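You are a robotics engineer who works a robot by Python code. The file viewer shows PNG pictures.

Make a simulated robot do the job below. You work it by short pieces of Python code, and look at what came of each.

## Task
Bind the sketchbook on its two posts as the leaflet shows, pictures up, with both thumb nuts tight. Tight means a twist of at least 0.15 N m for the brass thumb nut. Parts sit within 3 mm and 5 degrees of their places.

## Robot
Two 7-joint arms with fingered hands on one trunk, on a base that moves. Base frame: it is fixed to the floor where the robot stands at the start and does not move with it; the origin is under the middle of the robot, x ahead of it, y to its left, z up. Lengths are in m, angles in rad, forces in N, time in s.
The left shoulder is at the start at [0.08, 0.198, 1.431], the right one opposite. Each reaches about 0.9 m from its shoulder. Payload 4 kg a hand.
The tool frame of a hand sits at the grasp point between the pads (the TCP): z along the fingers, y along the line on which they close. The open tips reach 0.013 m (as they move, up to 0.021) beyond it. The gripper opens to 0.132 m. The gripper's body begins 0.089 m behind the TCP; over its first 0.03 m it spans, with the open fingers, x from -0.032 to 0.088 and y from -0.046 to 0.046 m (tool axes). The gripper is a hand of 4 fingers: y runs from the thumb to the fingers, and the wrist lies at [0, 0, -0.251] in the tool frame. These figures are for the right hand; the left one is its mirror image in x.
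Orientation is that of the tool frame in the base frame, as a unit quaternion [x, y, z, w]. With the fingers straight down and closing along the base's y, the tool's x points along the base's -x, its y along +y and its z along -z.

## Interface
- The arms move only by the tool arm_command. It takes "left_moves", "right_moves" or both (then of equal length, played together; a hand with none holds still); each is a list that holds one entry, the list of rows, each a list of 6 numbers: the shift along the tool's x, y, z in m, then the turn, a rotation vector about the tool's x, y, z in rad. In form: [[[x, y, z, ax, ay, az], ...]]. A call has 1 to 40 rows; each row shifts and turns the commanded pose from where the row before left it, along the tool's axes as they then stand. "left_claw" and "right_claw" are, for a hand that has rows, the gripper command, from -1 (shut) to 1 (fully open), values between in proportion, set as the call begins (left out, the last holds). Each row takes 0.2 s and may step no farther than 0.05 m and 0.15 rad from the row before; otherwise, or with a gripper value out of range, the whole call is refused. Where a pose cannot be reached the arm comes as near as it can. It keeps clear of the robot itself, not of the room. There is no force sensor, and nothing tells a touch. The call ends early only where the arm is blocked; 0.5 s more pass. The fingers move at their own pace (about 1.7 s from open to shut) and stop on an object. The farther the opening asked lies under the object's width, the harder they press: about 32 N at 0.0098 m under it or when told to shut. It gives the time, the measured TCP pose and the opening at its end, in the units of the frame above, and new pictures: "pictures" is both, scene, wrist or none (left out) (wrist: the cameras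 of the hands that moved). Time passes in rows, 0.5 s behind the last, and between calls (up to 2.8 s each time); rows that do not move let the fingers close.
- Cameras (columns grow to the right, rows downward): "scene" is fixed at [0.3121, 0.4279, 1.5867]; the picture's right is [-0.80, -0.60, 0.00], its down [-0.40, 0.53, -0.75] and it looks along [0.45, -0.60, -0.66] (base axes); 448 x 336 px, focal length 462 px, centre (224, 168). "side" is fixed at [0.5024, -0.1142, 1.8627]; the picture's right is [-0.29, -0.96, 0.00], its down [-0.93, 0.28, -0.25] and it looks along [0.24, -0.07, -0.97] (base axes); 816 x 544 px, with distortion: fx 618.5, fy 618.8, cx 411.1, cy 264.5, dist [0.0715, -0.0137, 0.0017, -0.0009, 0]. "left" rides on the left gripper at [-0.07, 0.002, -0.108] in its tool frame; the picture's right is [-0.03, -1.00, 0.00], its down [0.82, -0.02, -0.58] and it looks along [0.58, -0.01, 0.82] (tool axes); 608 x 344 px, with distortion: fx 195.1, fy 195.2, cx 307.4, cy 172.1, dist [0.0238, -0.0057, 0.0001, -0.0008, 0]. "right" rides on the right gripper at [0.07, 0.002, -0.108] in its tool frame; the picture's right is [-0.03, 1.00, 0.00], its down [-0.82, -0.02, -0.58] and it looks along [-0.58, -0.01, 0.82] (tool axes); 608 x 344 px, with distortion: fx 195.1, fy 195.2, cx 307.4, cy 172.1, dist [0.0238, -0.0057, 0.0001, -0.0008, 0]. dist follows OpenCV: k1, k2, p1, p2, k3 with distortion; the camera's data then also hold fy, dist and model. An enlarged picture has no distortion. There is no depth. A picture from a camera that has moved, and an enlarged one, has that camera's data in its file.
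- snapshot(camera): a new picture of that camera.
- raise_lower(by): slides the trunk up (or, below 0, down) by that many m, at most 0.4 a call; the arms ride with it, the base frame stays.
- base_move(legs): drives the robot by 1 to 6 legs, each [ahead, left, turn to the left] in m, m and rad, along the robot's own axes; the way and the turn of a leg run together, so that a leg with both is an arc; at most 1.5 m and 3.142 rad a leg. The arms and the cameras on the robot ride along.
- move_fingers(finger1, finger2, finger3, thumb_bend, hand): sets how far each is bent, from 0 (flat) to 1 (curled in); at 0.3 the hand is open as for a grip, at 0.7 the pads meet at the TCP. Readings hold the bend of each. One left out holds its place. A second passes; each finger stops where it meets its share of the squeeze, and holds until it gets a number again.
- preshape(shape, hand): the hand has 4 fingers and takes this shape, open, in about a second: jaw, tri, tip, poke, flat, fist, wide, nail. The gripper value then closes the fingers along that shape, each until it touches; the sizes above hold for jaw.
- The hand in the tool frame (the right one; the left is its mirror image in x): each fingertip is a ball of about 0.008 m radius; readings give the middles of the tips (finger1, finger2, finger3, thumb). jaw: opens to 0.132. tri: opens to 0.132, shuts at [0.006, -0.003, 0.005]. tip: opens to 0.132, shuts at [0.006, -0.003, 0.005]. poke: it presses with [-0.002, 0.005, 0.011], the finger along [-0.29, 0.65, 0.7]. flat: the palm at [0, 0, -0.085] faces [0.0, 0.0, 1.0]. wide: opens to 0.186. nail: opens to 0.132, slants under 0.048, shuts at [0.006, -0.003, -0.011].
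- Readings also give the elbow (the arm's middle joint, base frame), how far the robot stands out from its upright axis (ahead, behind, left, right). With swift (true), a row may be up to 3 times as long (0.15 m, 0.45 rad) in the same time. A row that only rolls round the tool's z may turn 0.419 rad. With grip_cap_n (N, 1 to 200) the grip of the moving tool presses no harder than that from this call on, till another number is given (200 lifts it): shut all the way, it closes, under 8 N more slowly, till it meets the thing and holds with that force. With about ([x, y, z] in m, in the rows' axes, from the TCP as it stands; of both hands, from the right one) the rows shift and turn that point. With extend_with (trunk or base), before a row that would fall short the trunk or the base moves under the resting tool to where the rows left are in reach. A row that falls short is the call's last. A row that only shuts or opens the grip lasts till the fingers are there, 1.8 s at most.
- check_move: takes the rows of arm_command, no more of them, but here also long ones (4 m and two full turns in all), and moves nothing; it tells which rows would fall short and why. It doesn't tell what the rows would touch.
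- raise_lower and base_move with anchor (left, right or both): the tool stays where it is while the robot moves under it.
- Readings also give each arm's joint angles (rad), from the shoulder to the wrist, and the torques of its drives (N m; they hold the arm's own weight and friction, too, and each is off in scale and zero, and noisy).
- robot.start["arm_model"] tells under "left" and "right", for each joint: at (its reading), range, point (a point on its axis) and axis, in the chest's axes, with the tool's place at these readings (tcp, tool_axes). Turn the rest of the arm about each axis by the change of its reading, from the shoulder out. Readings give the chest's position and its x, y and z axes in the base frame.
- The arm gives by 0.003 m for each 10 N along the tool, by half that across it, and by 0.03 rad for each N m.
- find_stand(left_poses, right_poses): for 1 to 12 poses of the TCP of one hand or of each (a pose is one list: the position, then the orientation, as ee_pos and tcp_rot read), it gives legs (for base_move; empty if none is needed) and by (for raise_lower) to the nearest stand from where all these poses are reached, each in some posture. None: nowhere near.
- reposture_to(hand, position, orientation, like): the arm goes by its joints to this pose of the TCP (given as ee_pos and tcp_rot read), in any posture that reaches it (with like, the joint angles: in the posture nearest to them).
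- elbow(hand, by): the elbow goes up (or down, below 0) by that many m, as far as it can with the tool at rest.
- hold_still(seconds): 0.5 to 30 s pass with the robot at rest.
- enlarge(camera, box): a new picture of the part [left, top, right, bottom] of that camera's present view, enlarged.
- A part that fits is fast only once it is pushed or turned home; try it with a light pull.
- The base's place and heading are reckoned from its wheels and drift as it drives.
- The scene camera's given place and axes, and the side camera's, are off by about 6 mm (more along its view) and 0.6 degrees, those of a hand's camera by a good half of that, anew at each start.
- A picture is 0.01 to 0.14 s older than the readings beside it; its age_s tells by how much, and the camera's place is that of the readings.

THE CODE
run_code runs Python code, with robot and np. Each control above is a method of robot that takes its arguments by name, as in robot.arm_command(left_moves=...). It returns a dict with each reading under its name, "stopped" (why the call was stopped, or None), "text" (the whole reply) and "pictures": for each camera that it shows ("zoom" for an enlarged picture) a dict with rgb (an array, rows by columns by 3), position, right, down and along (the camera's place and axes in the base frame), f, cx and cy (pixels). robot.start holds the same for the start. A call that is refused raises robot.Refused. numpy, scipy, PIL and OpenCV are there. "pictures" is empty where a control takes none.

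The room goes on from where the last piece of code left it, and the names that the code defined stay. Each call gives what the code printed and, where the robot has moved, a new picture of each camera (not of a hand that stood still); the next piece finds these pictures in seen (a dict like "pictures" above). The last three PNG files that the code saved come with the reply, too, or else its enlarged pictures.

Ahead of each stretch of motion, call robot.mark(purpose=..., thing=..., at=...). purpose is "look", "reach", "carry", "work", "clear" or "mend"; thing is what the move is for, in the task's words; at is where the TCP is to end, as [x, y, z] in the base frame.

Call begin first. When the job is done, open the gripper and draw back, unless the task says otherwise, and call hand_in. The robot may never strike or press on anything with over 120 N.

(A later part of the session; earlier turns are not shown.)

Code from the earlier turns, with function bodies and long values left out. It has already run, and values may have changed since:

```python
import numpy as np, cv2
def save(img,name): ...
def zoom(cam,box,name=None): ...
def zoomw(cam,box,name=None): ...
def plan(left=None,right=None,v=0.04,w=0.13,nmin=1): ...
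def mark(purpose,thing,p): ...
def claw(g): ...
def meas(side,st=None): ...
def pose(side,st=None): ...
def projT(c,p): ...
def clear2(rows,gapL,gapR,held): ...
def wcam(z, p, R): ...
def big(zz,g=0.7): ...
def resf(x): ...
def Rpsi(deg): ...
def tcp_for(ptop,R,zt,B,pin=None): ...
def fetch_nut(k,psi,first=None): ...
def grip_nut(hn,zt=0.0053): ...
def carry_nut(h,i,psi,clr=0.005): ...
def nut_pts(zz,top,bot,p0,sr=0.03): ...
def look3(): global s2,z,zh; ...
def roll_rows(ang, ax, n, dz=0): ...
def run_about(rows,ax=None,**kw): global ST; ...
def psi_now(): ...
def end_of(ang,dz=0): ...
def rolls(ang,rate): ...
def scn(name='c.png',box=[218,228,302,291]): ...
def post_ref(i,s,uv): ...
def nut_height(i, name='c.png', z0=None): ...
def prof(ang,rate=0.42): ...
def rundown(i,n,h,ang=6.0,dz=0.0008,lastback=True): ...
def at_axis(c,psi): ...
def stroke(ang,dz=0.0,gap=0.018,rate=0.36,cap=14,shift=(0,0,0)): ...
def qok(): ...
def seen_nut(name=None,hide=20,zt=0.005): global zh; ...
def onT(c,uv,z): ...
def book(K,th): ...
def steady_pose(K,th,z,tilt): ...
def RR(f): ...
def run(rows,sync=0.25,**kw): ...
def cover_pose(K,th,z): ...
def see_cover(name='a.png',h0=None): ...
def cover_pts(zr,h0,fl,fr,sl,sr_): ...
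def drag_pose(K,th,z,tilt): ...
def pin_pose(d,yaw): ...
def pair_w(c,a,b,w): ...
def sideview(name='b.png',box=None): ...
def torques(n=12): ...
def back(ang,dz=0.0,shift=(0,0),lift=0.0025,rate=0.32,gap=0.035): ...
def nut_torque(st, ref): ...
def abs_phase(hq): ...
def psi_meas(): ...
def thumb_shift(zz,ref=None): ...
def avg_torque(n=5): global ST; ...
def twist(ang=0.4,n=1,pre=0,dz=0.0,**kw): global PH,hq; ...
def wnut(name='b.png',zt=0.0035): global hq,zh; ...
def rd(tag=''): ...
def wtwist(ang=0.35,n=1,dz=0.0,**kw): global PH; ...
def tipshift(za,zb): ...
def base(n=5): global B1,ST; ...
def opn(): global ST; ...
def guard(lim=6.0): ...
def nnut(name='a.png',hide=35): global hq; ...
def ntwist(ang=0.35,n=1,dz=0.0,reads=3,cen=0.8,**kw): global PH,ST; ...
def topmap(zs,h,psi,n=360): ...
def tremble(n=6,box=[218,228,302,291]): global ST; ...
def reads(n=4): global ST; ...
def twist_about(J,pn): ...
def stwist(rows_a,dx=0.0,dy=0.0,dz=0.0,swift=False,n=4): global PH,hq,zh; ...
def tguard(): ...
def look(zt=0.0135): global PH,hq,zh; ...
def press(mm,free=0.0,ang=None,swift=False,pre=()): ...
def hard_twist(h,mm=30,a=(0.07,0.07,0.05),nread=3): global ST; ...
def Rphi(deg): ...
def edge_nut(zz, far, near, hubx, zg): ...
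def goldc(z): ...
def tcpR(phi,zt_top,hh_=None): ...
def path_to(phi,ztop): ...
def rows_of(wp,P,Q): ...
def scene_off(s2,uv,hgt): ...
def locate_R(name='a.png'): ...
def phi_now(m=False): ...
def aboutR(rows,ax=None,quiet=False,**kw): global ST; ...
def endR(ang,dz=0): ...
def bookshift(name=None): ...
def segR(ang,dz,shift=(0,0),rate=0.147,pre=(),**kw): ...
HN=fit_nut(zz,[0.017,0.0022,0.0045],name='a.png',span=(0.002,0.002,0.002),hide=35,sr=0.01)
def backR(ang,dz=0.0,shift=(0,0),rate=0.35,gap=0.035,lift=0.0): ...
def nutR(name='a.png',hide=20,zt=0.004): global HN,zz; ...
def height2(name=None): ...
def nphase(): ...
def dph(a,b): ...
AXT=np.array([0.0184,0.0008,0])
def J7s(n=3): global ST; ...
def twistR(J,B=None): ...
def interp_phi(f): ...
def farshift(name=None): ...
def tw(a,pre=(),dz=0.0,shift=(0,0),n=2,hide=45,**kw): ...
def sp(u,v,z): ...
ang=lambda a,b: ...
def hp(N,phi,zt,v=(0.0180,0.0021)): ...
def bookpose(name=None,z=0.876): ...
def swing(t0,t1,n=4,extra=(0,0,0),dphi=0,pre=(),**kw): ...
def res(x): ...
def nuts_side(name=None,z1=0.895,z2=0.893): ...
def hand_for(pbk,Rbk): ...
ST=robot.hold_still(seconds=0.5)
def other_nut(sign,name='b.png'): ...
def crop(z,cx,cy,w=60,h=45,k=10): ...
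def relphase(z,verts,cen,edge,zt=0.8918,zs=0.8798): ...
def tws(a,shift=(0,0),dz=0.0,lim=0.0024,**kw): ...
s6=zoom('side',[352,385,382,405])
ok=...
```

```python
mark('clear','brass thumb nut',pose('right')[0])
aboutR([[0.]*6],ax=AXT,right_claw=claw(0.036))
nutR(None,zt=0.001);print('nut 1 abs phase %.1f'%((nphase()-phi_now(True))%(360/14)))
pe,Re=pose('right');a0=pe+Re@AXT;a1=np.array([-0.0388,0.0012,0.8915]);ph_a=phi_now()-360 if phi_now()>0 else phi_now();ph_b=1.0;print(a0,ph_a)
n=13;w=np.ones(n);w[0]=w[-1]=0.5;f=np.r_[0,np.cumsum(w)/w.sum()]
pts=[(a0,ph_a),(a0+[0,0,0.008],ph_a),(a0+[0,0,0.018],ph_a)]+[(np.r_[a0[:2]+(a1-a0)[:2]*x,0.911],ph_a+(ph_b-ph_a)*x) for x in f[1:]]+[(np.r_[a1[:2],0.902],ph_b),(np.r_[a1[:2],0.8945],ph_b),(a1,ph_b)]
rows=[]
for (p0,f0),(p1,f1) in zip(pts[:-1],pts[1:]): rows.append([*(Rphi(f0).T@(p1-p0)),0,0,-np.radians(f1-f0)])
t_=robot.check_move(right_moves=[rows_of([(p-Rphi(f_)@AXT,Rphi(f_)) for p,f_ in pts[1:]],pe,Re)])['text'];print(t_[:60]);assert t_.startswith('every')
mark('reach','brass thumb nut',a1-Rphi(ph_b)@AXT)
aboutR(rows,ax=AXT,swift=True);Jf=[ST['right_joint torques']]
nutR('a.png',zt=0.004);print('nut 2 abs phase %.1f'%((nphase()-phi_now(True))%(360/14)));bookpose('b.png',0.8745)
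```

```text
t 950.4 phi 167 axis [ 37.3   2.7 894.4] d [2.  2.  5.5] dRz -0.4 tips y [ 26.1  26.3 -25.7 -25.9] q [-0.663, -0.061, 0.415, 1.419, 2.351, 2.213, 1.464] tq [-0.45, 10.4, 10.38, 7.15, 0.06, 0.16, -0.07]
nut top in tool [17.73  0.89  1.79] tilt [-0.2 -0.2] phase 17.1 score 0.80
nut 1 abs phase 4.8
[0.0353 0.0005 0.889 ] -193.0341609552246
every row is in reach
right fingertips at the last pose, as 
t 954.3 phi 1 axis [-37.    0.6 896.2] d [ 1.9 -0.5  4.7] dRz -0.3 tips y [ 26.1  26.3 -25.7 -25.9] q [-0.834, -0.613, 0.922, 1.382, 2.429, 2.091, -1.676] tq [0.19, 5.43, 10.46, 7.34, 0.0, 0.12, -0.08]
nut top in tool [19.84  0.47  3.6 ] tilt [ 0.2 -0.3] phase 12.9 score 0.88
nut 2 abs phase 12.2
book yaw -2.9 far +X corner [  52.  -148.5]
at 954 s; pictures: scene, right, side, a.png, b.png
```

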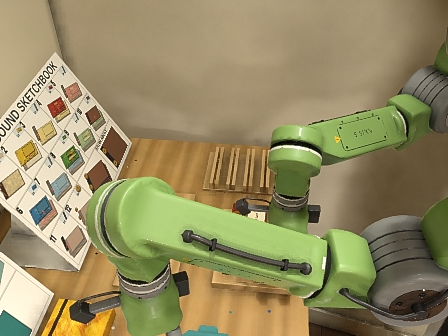

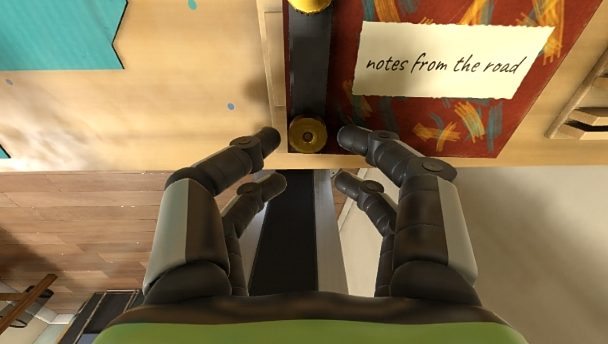

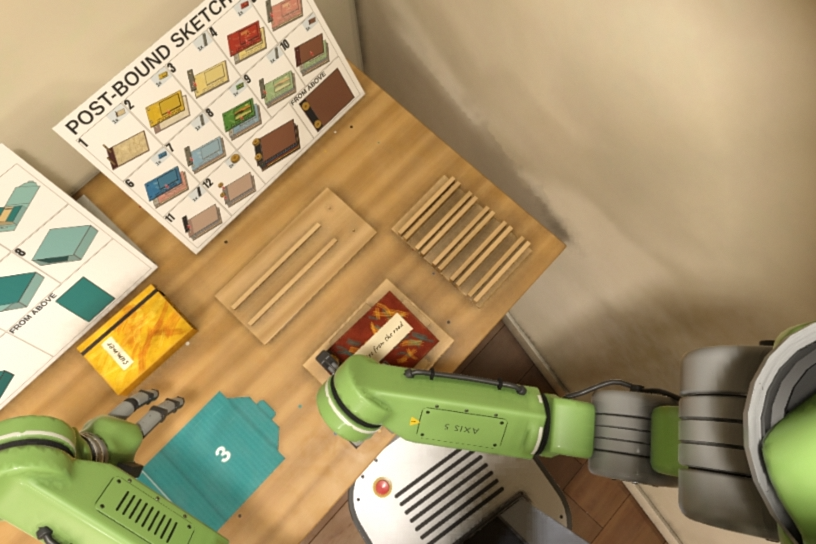

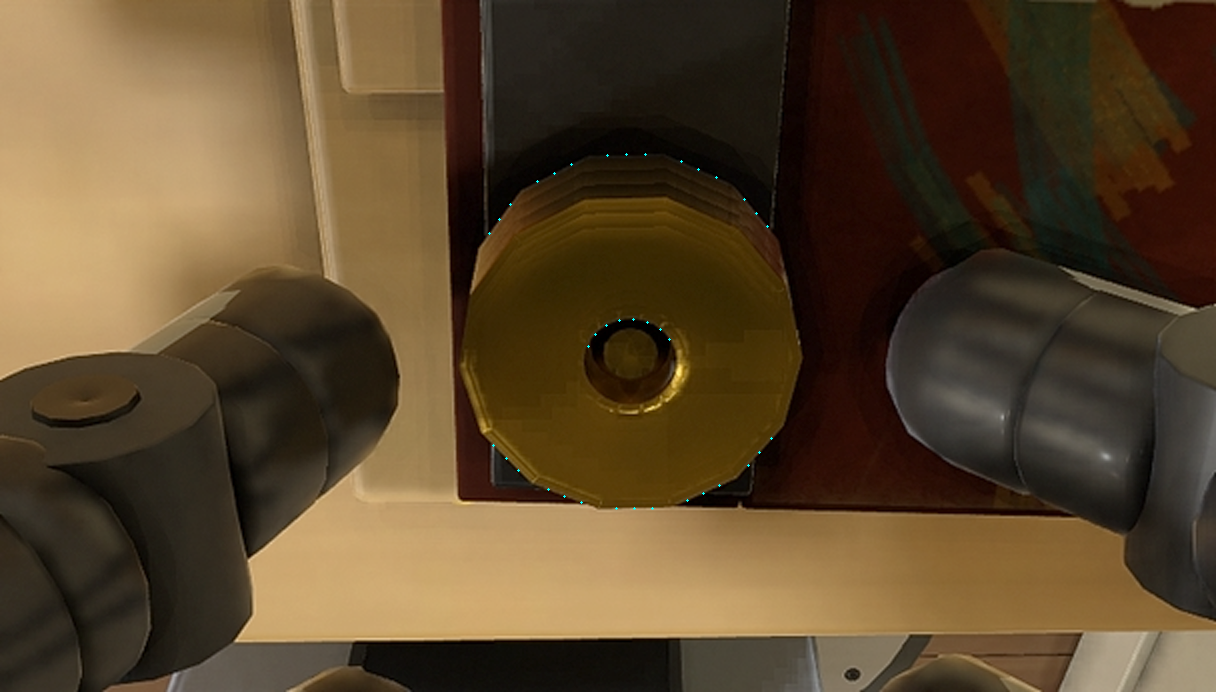

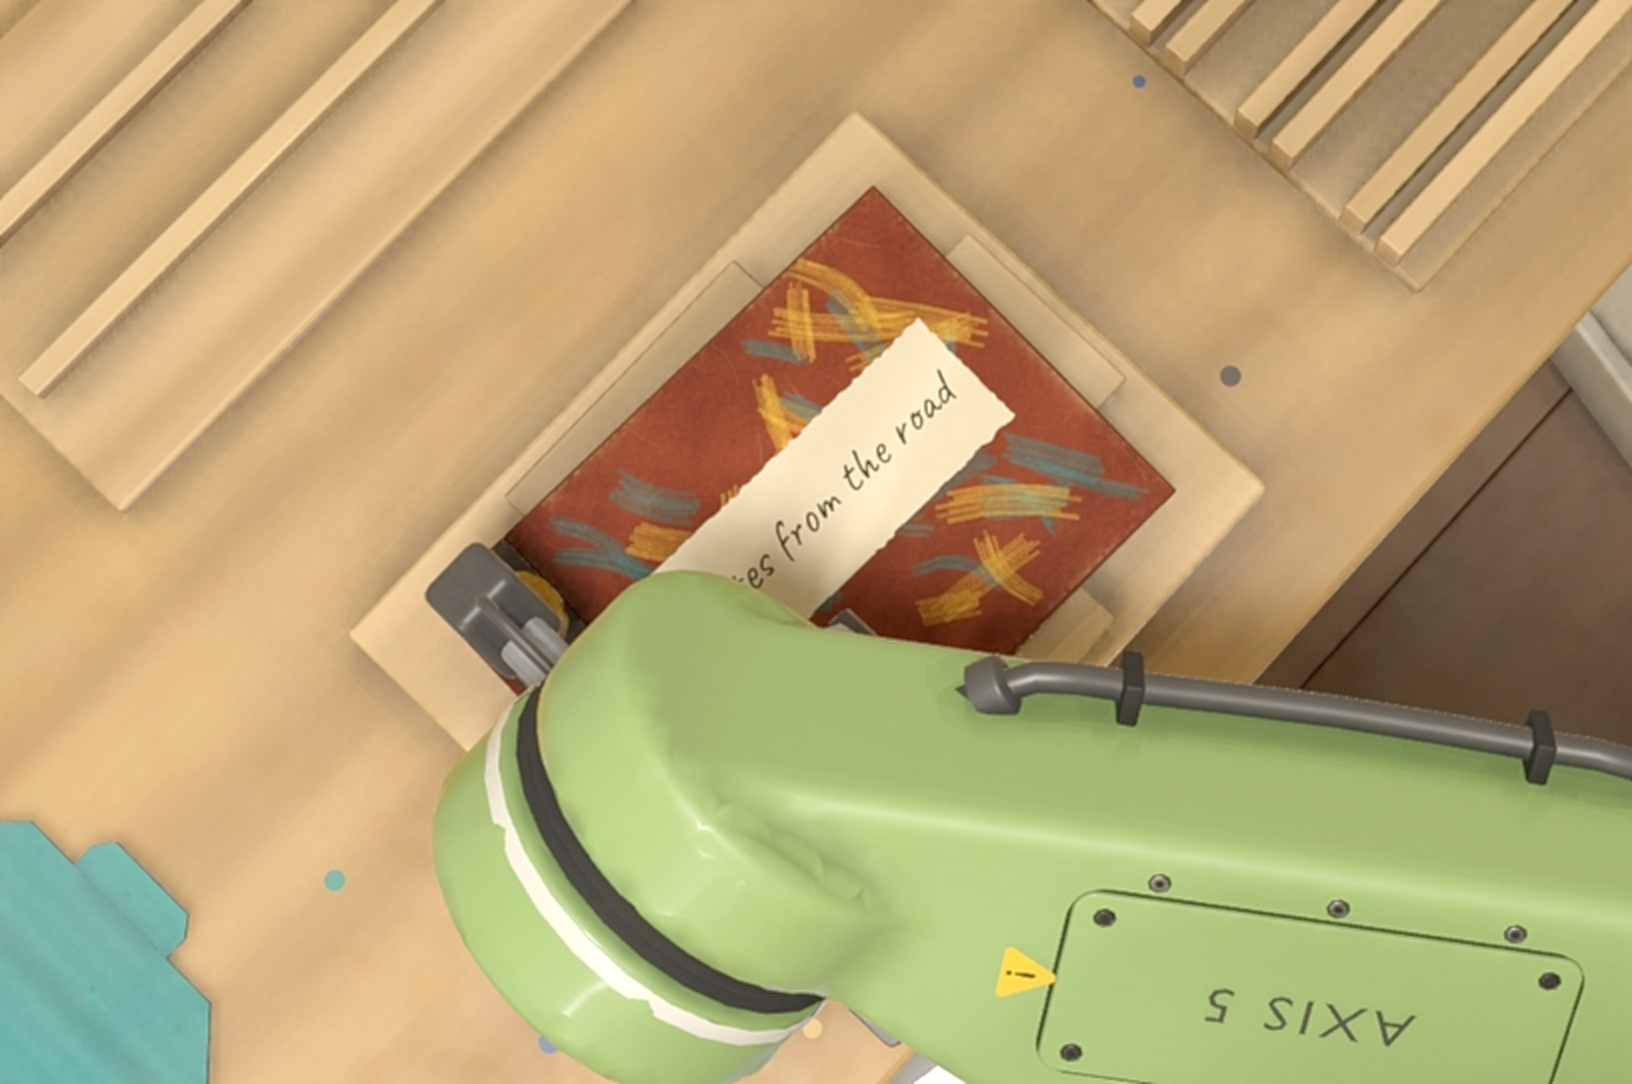

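```python
tgt=np.array([0.0178,0.0025,0.0013])
for k in range(2):
    e=HN[0]-tgt
    mark('reach','brass thumb nut',pose('right')[0]+pose('right')[1]@e)
    aboutR([[*(e*(1.0 if k==0 else 0.8)),0,0,0]],ax=AXT);Jf.append(ST['right_joint torques'])
    nutR('a.png',zt=0.001);e=HN[0]-tgt;print('off',e*1000)
    good=abs(e[0])<0.0007 and abs(e[1])<0.001 and -0.0006<e[2]<0.0007
    if good: break
if good:
    BR=np.mean(Jf,0);print(BR);BR[6]=-0.10
    mark('work','brass thumb nut',endR(0.14))
    aboutR([[e[0]*0.5,e[1]*0.5,0.0001,0,0,0]]+[[0.]*6]*3+[[0,0,0,0,0,0.07]]*2,ax=AXT,right_claw=-1,grip_cap_n=20)
    print((np.array(ST['right_fingertips'])*1000).round(1).tolist())
    nutR('a.png',hide=35,zt=0.001);print(' abs phase %.1f'%((nphase()-phi_now(True))%(360/14)));twistR(ST['right_joint torques']);bookpose(None,0.8745)
```

```text
t 955.0 phi 1 axis [-33.8   2.2 894.3] d [ 3.  -0.9  5.1] dRz -0.3 tips y [ 26.1  26.3 -25.7 -25.9] q [-0.838, -0.599, 0.915, 1.372, 2.435, 2.082, -1.667] tq [-0.18, 5.65, 10.29, 6.75, 0.08, 0.08, -0.05]
nut top in tool [17.68  3.11  1.4 ] tilt [ 0.  -0.3] phase 12.8 score 0.90
off [-0.1201  0.6086  0.099 ]
[ 0.005  5.54  10.375  7.045  0.04   0.1   -0.065]
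t 957.5 phi -7 axis [-35.2   0.7 893.6] d [ 1.7 -2.1  4.5] dRz -0.4 tips y [ 17.7   5.   -4.6 -15.3] q [-0.841, -0.586, 0.897, 1.384, 2.428, 2.089, -1.525] tq [0.44, 6.06, 11.16, 7.82, 0.11, 0.3, -0.09]
[[17.7, 17.7, 4.8], [-17.7, 5.0, 4.2], [-17.3, -4.6, 3.8], [17.8, -15.3, 4.3]]
nut top in tool [17.61  2.32  0.8 ] tilt [ 0.3 -0.5] phase 4.2 score 0.89
 abs phase 11.6
on nut: F [-1.1  0.5 -3.2] twist 0.001
book yaw -2.5 far +X corner [  52.4 -148.1]
at 958 s; pictures: scene, right, side, a.png
```

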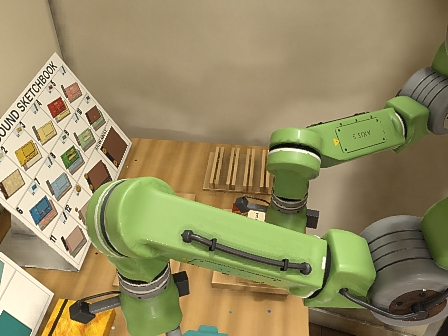

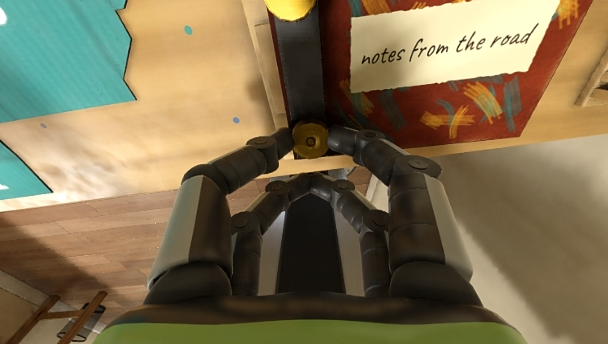

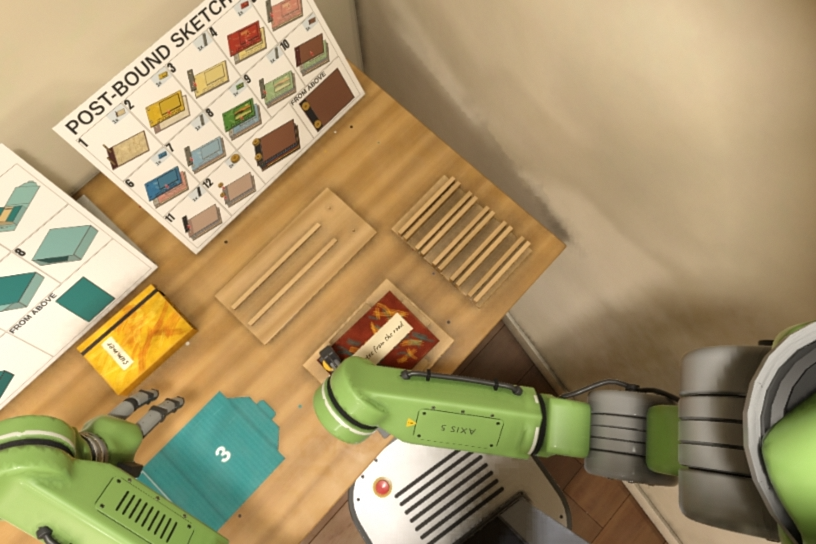

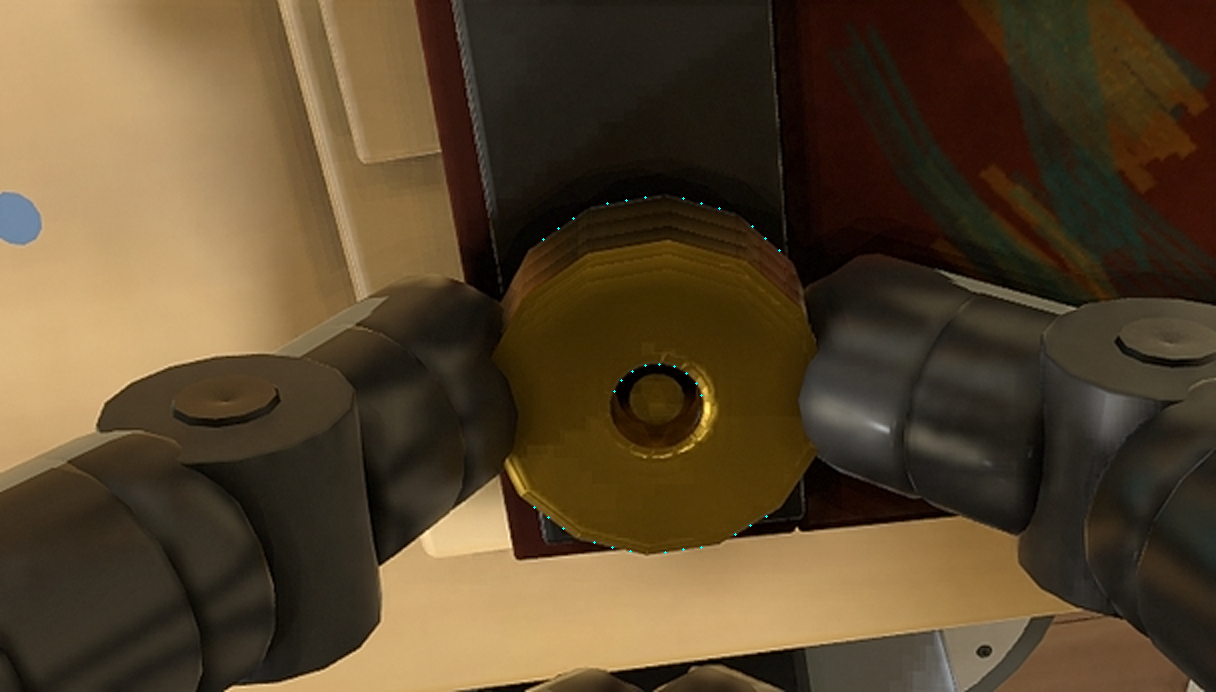

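```python
BR[6]=-0.07
def tws(a,shift=(0,0),dz=0.0,lim=0.0024,**kw):
    d_=pose('right')[1].T@np.array([shift[0],shift[1],-dz])
    mark('work','brass thumb nut',endR(a));aboutR([[*d_,0,0,a]],ax=AXT,**kw)
    f=np.array(ST['right_fingertips'])*1000;print(' tips',f[[0,3]].round(1).tolist())
    nutR('a.png',hide=35,zt=0.001);print(' abs phase %.1f'%((nphase()-phi_now(True))%(360/14)))
    T_=twistR(ST['right_joint torques']);y_,cn=bookpose(None,0.8745)
    ok=abs(HN[0][0]-0.0179)<lim and f[0,1]-f[3,1]>31.5 and np.linalg.norm(cn[:2]-[0.053,-0.1478])<0.003
    return T_,ok
for k in range(5):
    T_,ok=tws(0.065,lim=0.0017)
    if not ok or 13<nphase()<18.5: break
    if T_>0.23:
        T_=twistR(J7s(2))
        if T_>0.25: break
```

```text
t 958.1 phi -11 axis [-35.3   0.5 894.1] d [ 1.5 -2.4  5.1] dRz -0.4 tips y [ 17.7   5.   -4.6 -15.3] q [-0.843, -0.578, 0.89, 1.384, 2.424, 2.1, -1.466] tq [-0.16, 6.55, 11.32, 7.44, 0.15, 0.46, 0.02]
 tips [[17.7, 17.7, 4.8], [16.1, -15.3, 3.9]]
nut top in tool [17.42  2.38  0.85] tilt [ 0.4 -0.4] phase 1.0 score 0.85
 abs phase 12.2
on nut: F [-1.6  0.6 -3.6] twist 0.077
book yaw -2.6 far +X corner [  52.4 -148.1]
t 958.6 phi -14 axis [-34.1   1.8 893.6] d [ 2.7 -1.1  4.6] dRz 0.0 tips y [ 17.7   5.   -4.6 -15.3] q [-0.846, -0.569, 0.883, 1.384, 2.423, 2.103, -1.407] tq [-1.36, 5.94, 11.02, 7.94, 0.69, 0.54, 0.05]
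 tips [[17.7, 17.7, 4.8], [16.1, -15.3, 3.9]]
nut top in tool [17.51  2.5   0.89] tilt [ 0.2 -0.3] phase 23.3 score 0.88
 abs phase 12.0
on nut: F [-2.2 -1.7 -2.2] twist 0.149
book yaw -2.9 far +X corner [  52.4 -148.1]
t 959.3 phi -18 axis [-35.5   1.4 894.5] d [ 1.4 -1.6  5.4] dRz 0.1 tips y [ 17.7   5.   -4.6 -15.3] q [-0.852, -0.564, 0.871, 1.393, 2.423, 2.101, -1.335] tq [-0.17, 7.61, 11.44, 7.9, 0.37, 0.32, 0.14]
 tips [[17.7, 17.7, 4.8], [18.3, -15.3, 4.0]]
nut top in tool [18.32  2.34  1.05] tilt [-0.  -0.7] phase 19.8 score 0.90
 abs phase 12.2
on nut: F [-1.  -1.4 -2.7] twist 0.235
book yaw -2.8 far +X corner [  52.4 -148.1]
J7 [0.14 0.05 0.11] mean [-0.267  7.327 11.68   7.983  0.333  0.243  0.1  ]
on nut: F [-0.8 -1.4 -2.8] twist 0.195
t 961.0 phi -22 axis [-35.1   1.1 894.6] d [ 1.7 -1.9  5.6] dRz 0.2 tips y [ 17.7   5.   -4.6 -15.3] q [-0.85, -0.553, 0.864, 1.391, 2.421, 2.108, -1.281] tq [-0.05, 7.0, 11.27, 7.9, 0.22, 0.18, 0.11]
 tips [[17.7, 17.7, 4.8], [18.3, -15.3, 4.0]]
nut top in tool [18.08  2.33  0.88] tilt [-0.1 -0.6] phase 17.1 score 0.86
 abs phase 13.1
on nut: F [-0.4 -1.1 -2. ] twist 0.201
book yaw -2.9 far +X corner [  52.4 -148.1]
at 961 s; pictures: scene, right, side, a.png
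```

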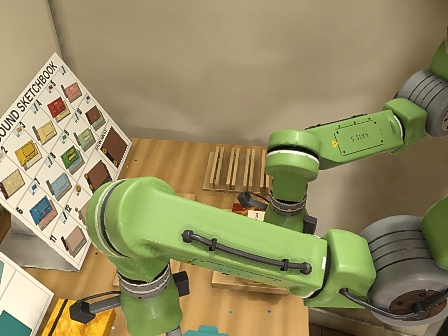

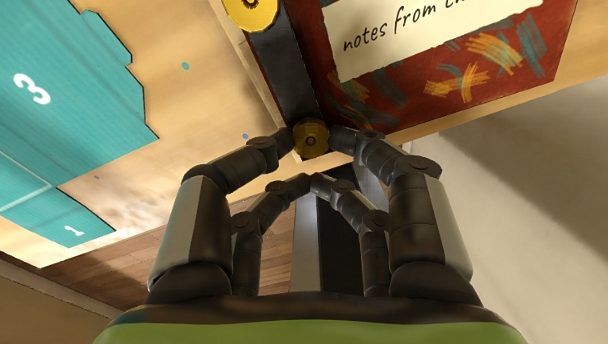

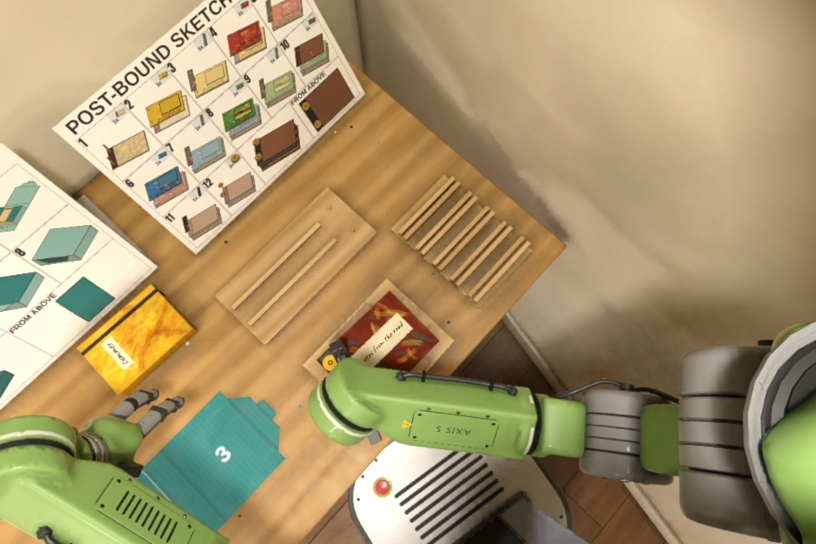

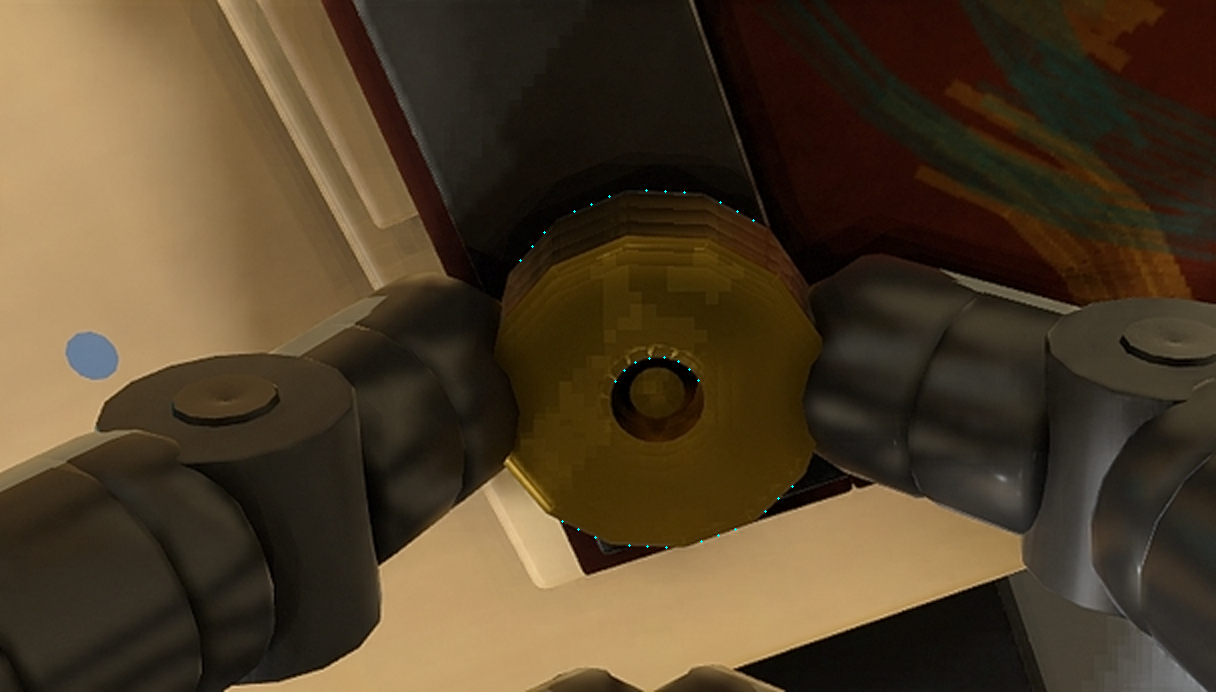

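```python
T_,ok=tws(0.07,lim=0.0015)
if ok:
    T_=twistR(J7s(3));nutR('a.png',hide=35,zt=0.001);print(' abs phase %.1f'%((nphase()-phi_now(True))%(360/14)))
```

```text
t 961.7 phi -26 axis [-35.1   1.6 892.7] d [ 1.8 -1.3  3.7] dRz 0.1 tips y [ 17.7   5.   -4.6 -16. ] q [-0.85, -0.543, 0.855, 1.391, 2.417, 2.115, -1.211] tq [0.07, 6.87, 11.19, 7.55, 0.19, 0.24, 0.17]
 tips [[17.7, 17.7, 4.8], [16.9, -16.0, 5.2]]
nut top in tool [17.76  2.35  1.01] tilt [-0.  -0.4] phase 13.5 score 0.91
 abs phase 13.6
on nut: F [-0.5 -0.9 -1.6] twist 0.256
book yaw -2.8 far +X corner [  52.4 -148.1]
J7 [0.17 0.2  0.26 0.22] mean [ 0.09   6.722 11.21   7.558  0.17   0.28   0.212]
on nut: F [-0.5 -0.7 -1.8] twist 0.295
nut top in tool [17.75  2.35  1.05] tilt [-0.  -0.3] phase 13.7 score 0.90
 abs phase 13.7
at 963 s; pictures: scene, right, side, a.png
```

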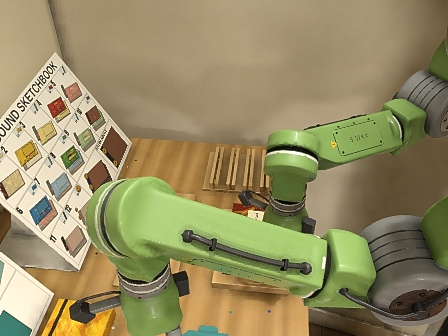

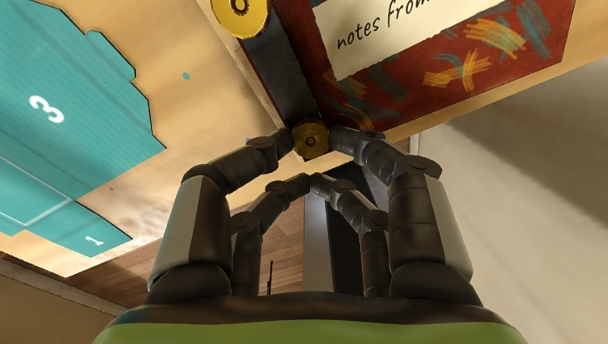

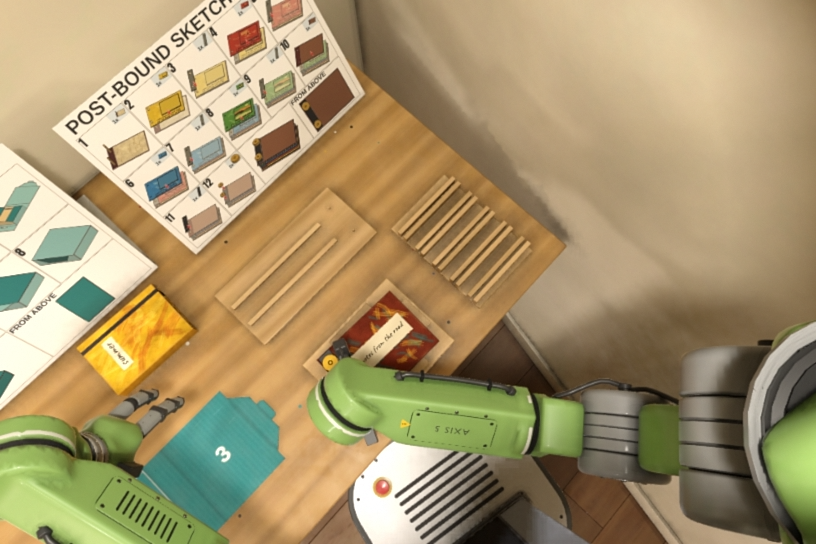

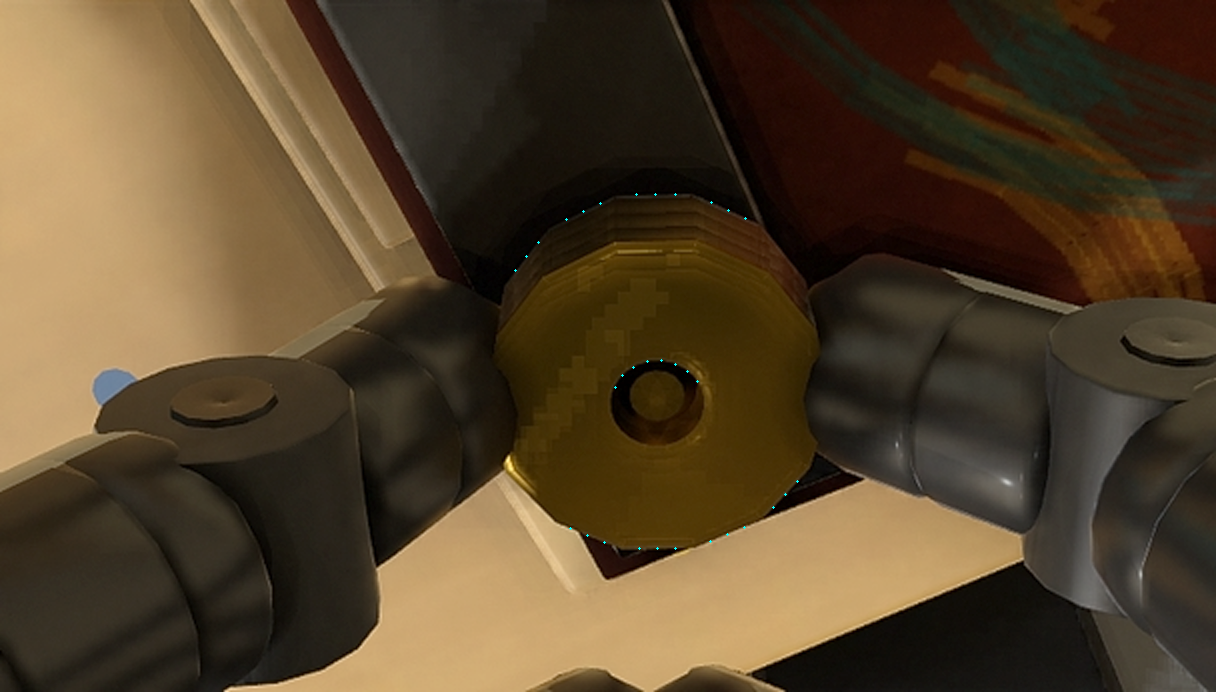

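```python
pe,Re=pose('right')
for tg in ([0.0,-0.17,1.03],[0.02,-0.15,1.02],[0.03,-0.12,1.02]):
    wp=[(pe+[0,0,0.04],Re),(np.array(tg),Re)]
    rows=plan(right=wp,v=0.035,w=0.13);t_=robot.check_move(right_moves=[rows['right']])['text'];print(tg,len(rows['right']),t_[:150])
    if t_.startswith('every'): break
clear2(rows,0.13,0.13,None);assert t_.startswith('every')
mark('clear','brass thumb nut',np.array(tg))
aboutR([[0.]*6],ax=AXT,right_claw=claw(0.05))
nutR('a.png',zt=0.001);print('nut 2 abs phase %.1f'%((nphase()-phi_now(True))%(360/14)));other_nut(1,'b.png')
```

```text
[0.0, -0.17, 1.03] 10 every row is in reach
right fingertips at the last pose, as now bent (base frame): [[0.701, -0.203, 1.03], [0.664, -0.193, 1.031], [0.663, -0.183, 1.0
hand-hand 0.166 left-rack 0.397 right-rack 0.054 right-wall 0.204
 posts [0.214 0.214 0.214 0.214 0.214 0.214 0.214 0.214 0.214 0.214 0.214 0.214 0.214 0.214] 0.21353450758316664
t 964.6 phi -26 axis [-35.1   2.  893.1] d [ 1.8 -0.9  4.1] dRz -0.4 tips y [ 35.1  31.9 -31.8 -33.5] q [-0.85, -0.543, 0.855, 1.393, 2.417, 2.117, -1.203] tq [0.17, 6.09, 10.3, 6.97, -0.02, 0.16, -0.13]
nut top in tool [17.62  2.76  1.87] tilt [ 0.1 -0.3] phase 11.9 score 0.90
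nut 2 abs phase 12.5
nut top in tool [ 82.75 -27.47   1.86] tilt [0.5 1.3] phase 4.7 score 0.32
book yaw -1.4; phase on the book: this nut 11.1, other nut 3.8; dz -0.37
at 965 s; pictures: scene, right, side, a.png, b.png
```

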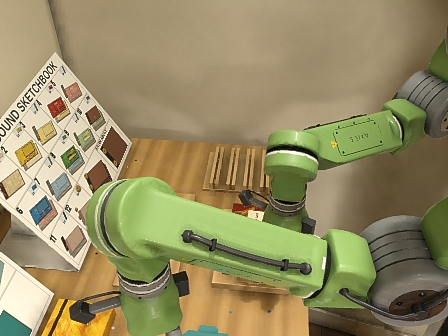

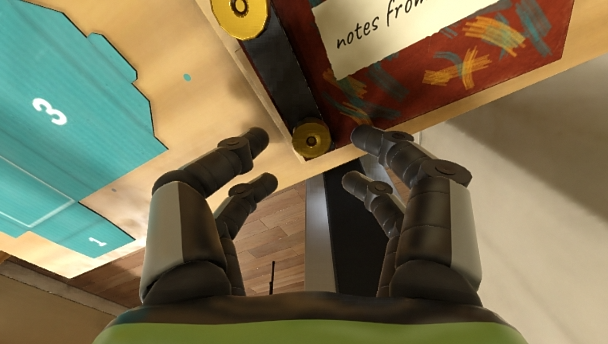

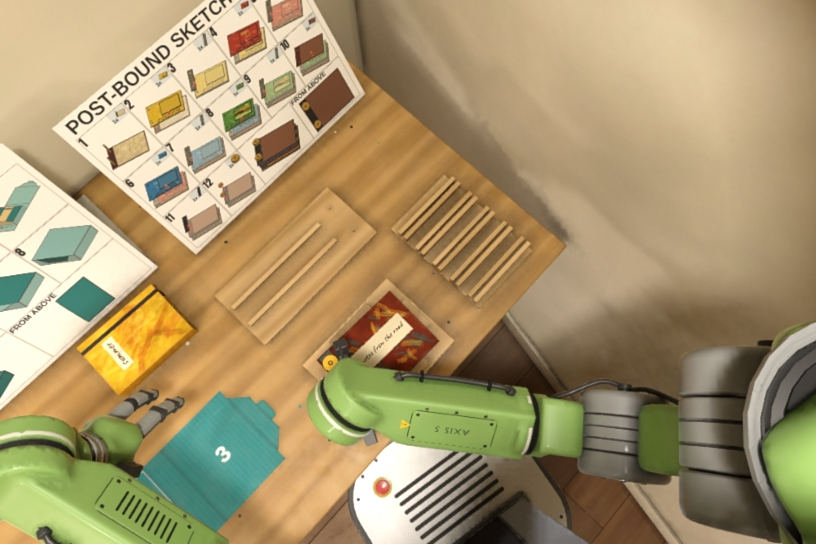

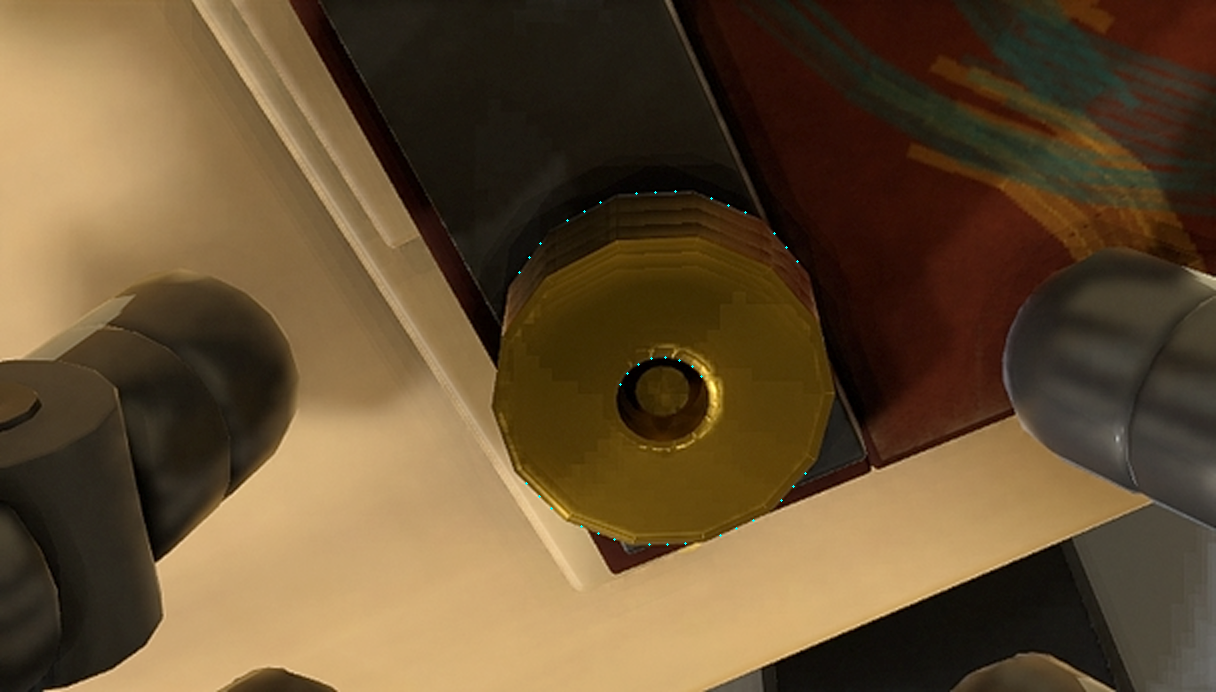

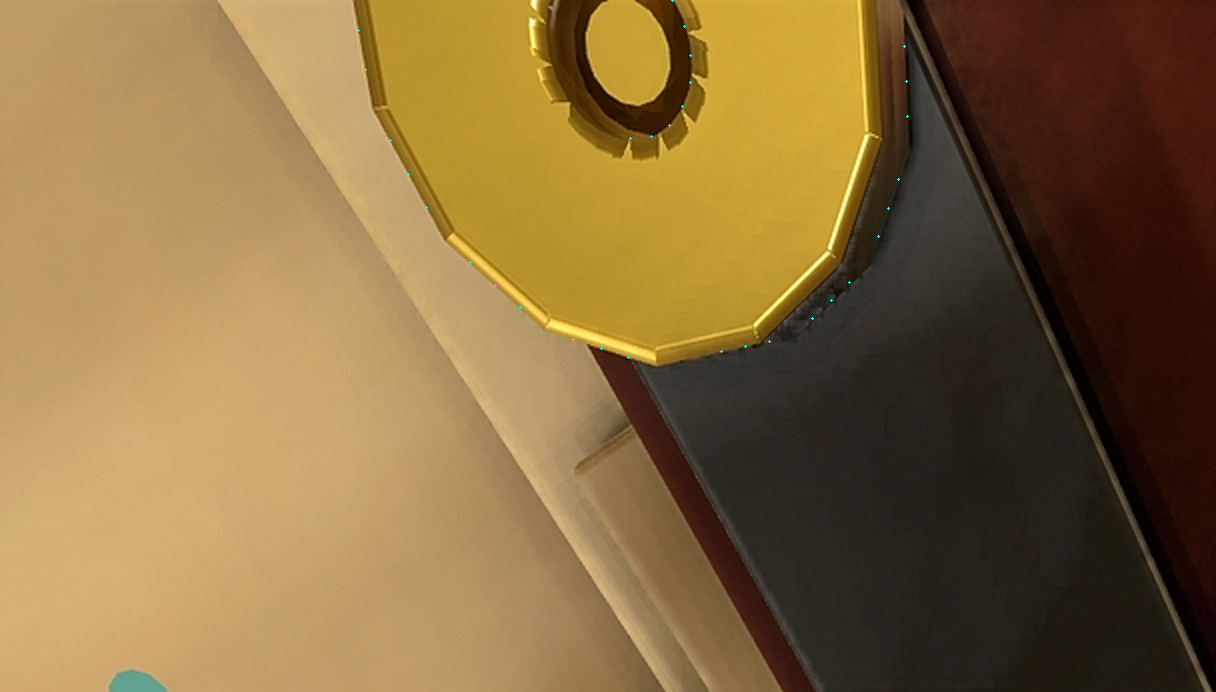

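```python
mark('clear','sketchbook',np.array(tg))
run(rows,sync=0.0,right_claw=1.0)
s=zoom('side',[300,275,460,440]);save(big(s,0.8),'a.png')
full=robot.snapshot(camera='right')['pictures']['right'];full['cam']='right';pm,Rm=meas('right')
U=np.array([projT(wcam(full,pm,Rm),np.array([x,y,z])) for x in(-0.07,0.07) for y in(0.03,-0.16) for z in (0.834,0.89)]);print(U.round(0))
lo=np.clip(U.min(0)-5,0,None).astype(int);hi=np.minimum(U.max(0)+5,[607,343]).astype(int)
z=zoomw('right',[int(lo[0]),int(lo[1]),int(hi[0]),int(hi[1])]);save(big(z,0.8),'b.png')
z=zoomw('left',[335,160,495,275]);save(big(z,0.9),'c.png')
```

```text
right p [ 0.0032 -0.1702  1.035 ] d [ 3.2 -0.2  5. ] dR [-0.26  0.01 -0.47] gap 0.1314 q [-0.223, -0.846, 1.477, 1.321, 2.11, 2.553, -2.133]
[[235. 177.]
 [225. 197.]
 [322. 136.]
 [324. 152.]
 [176. 115.]
 [154. 129.]
 [277.  50.]
 [271.  54.]]
at 967 s; pictures: scene, right, side, a.png, b.png, c.png
```

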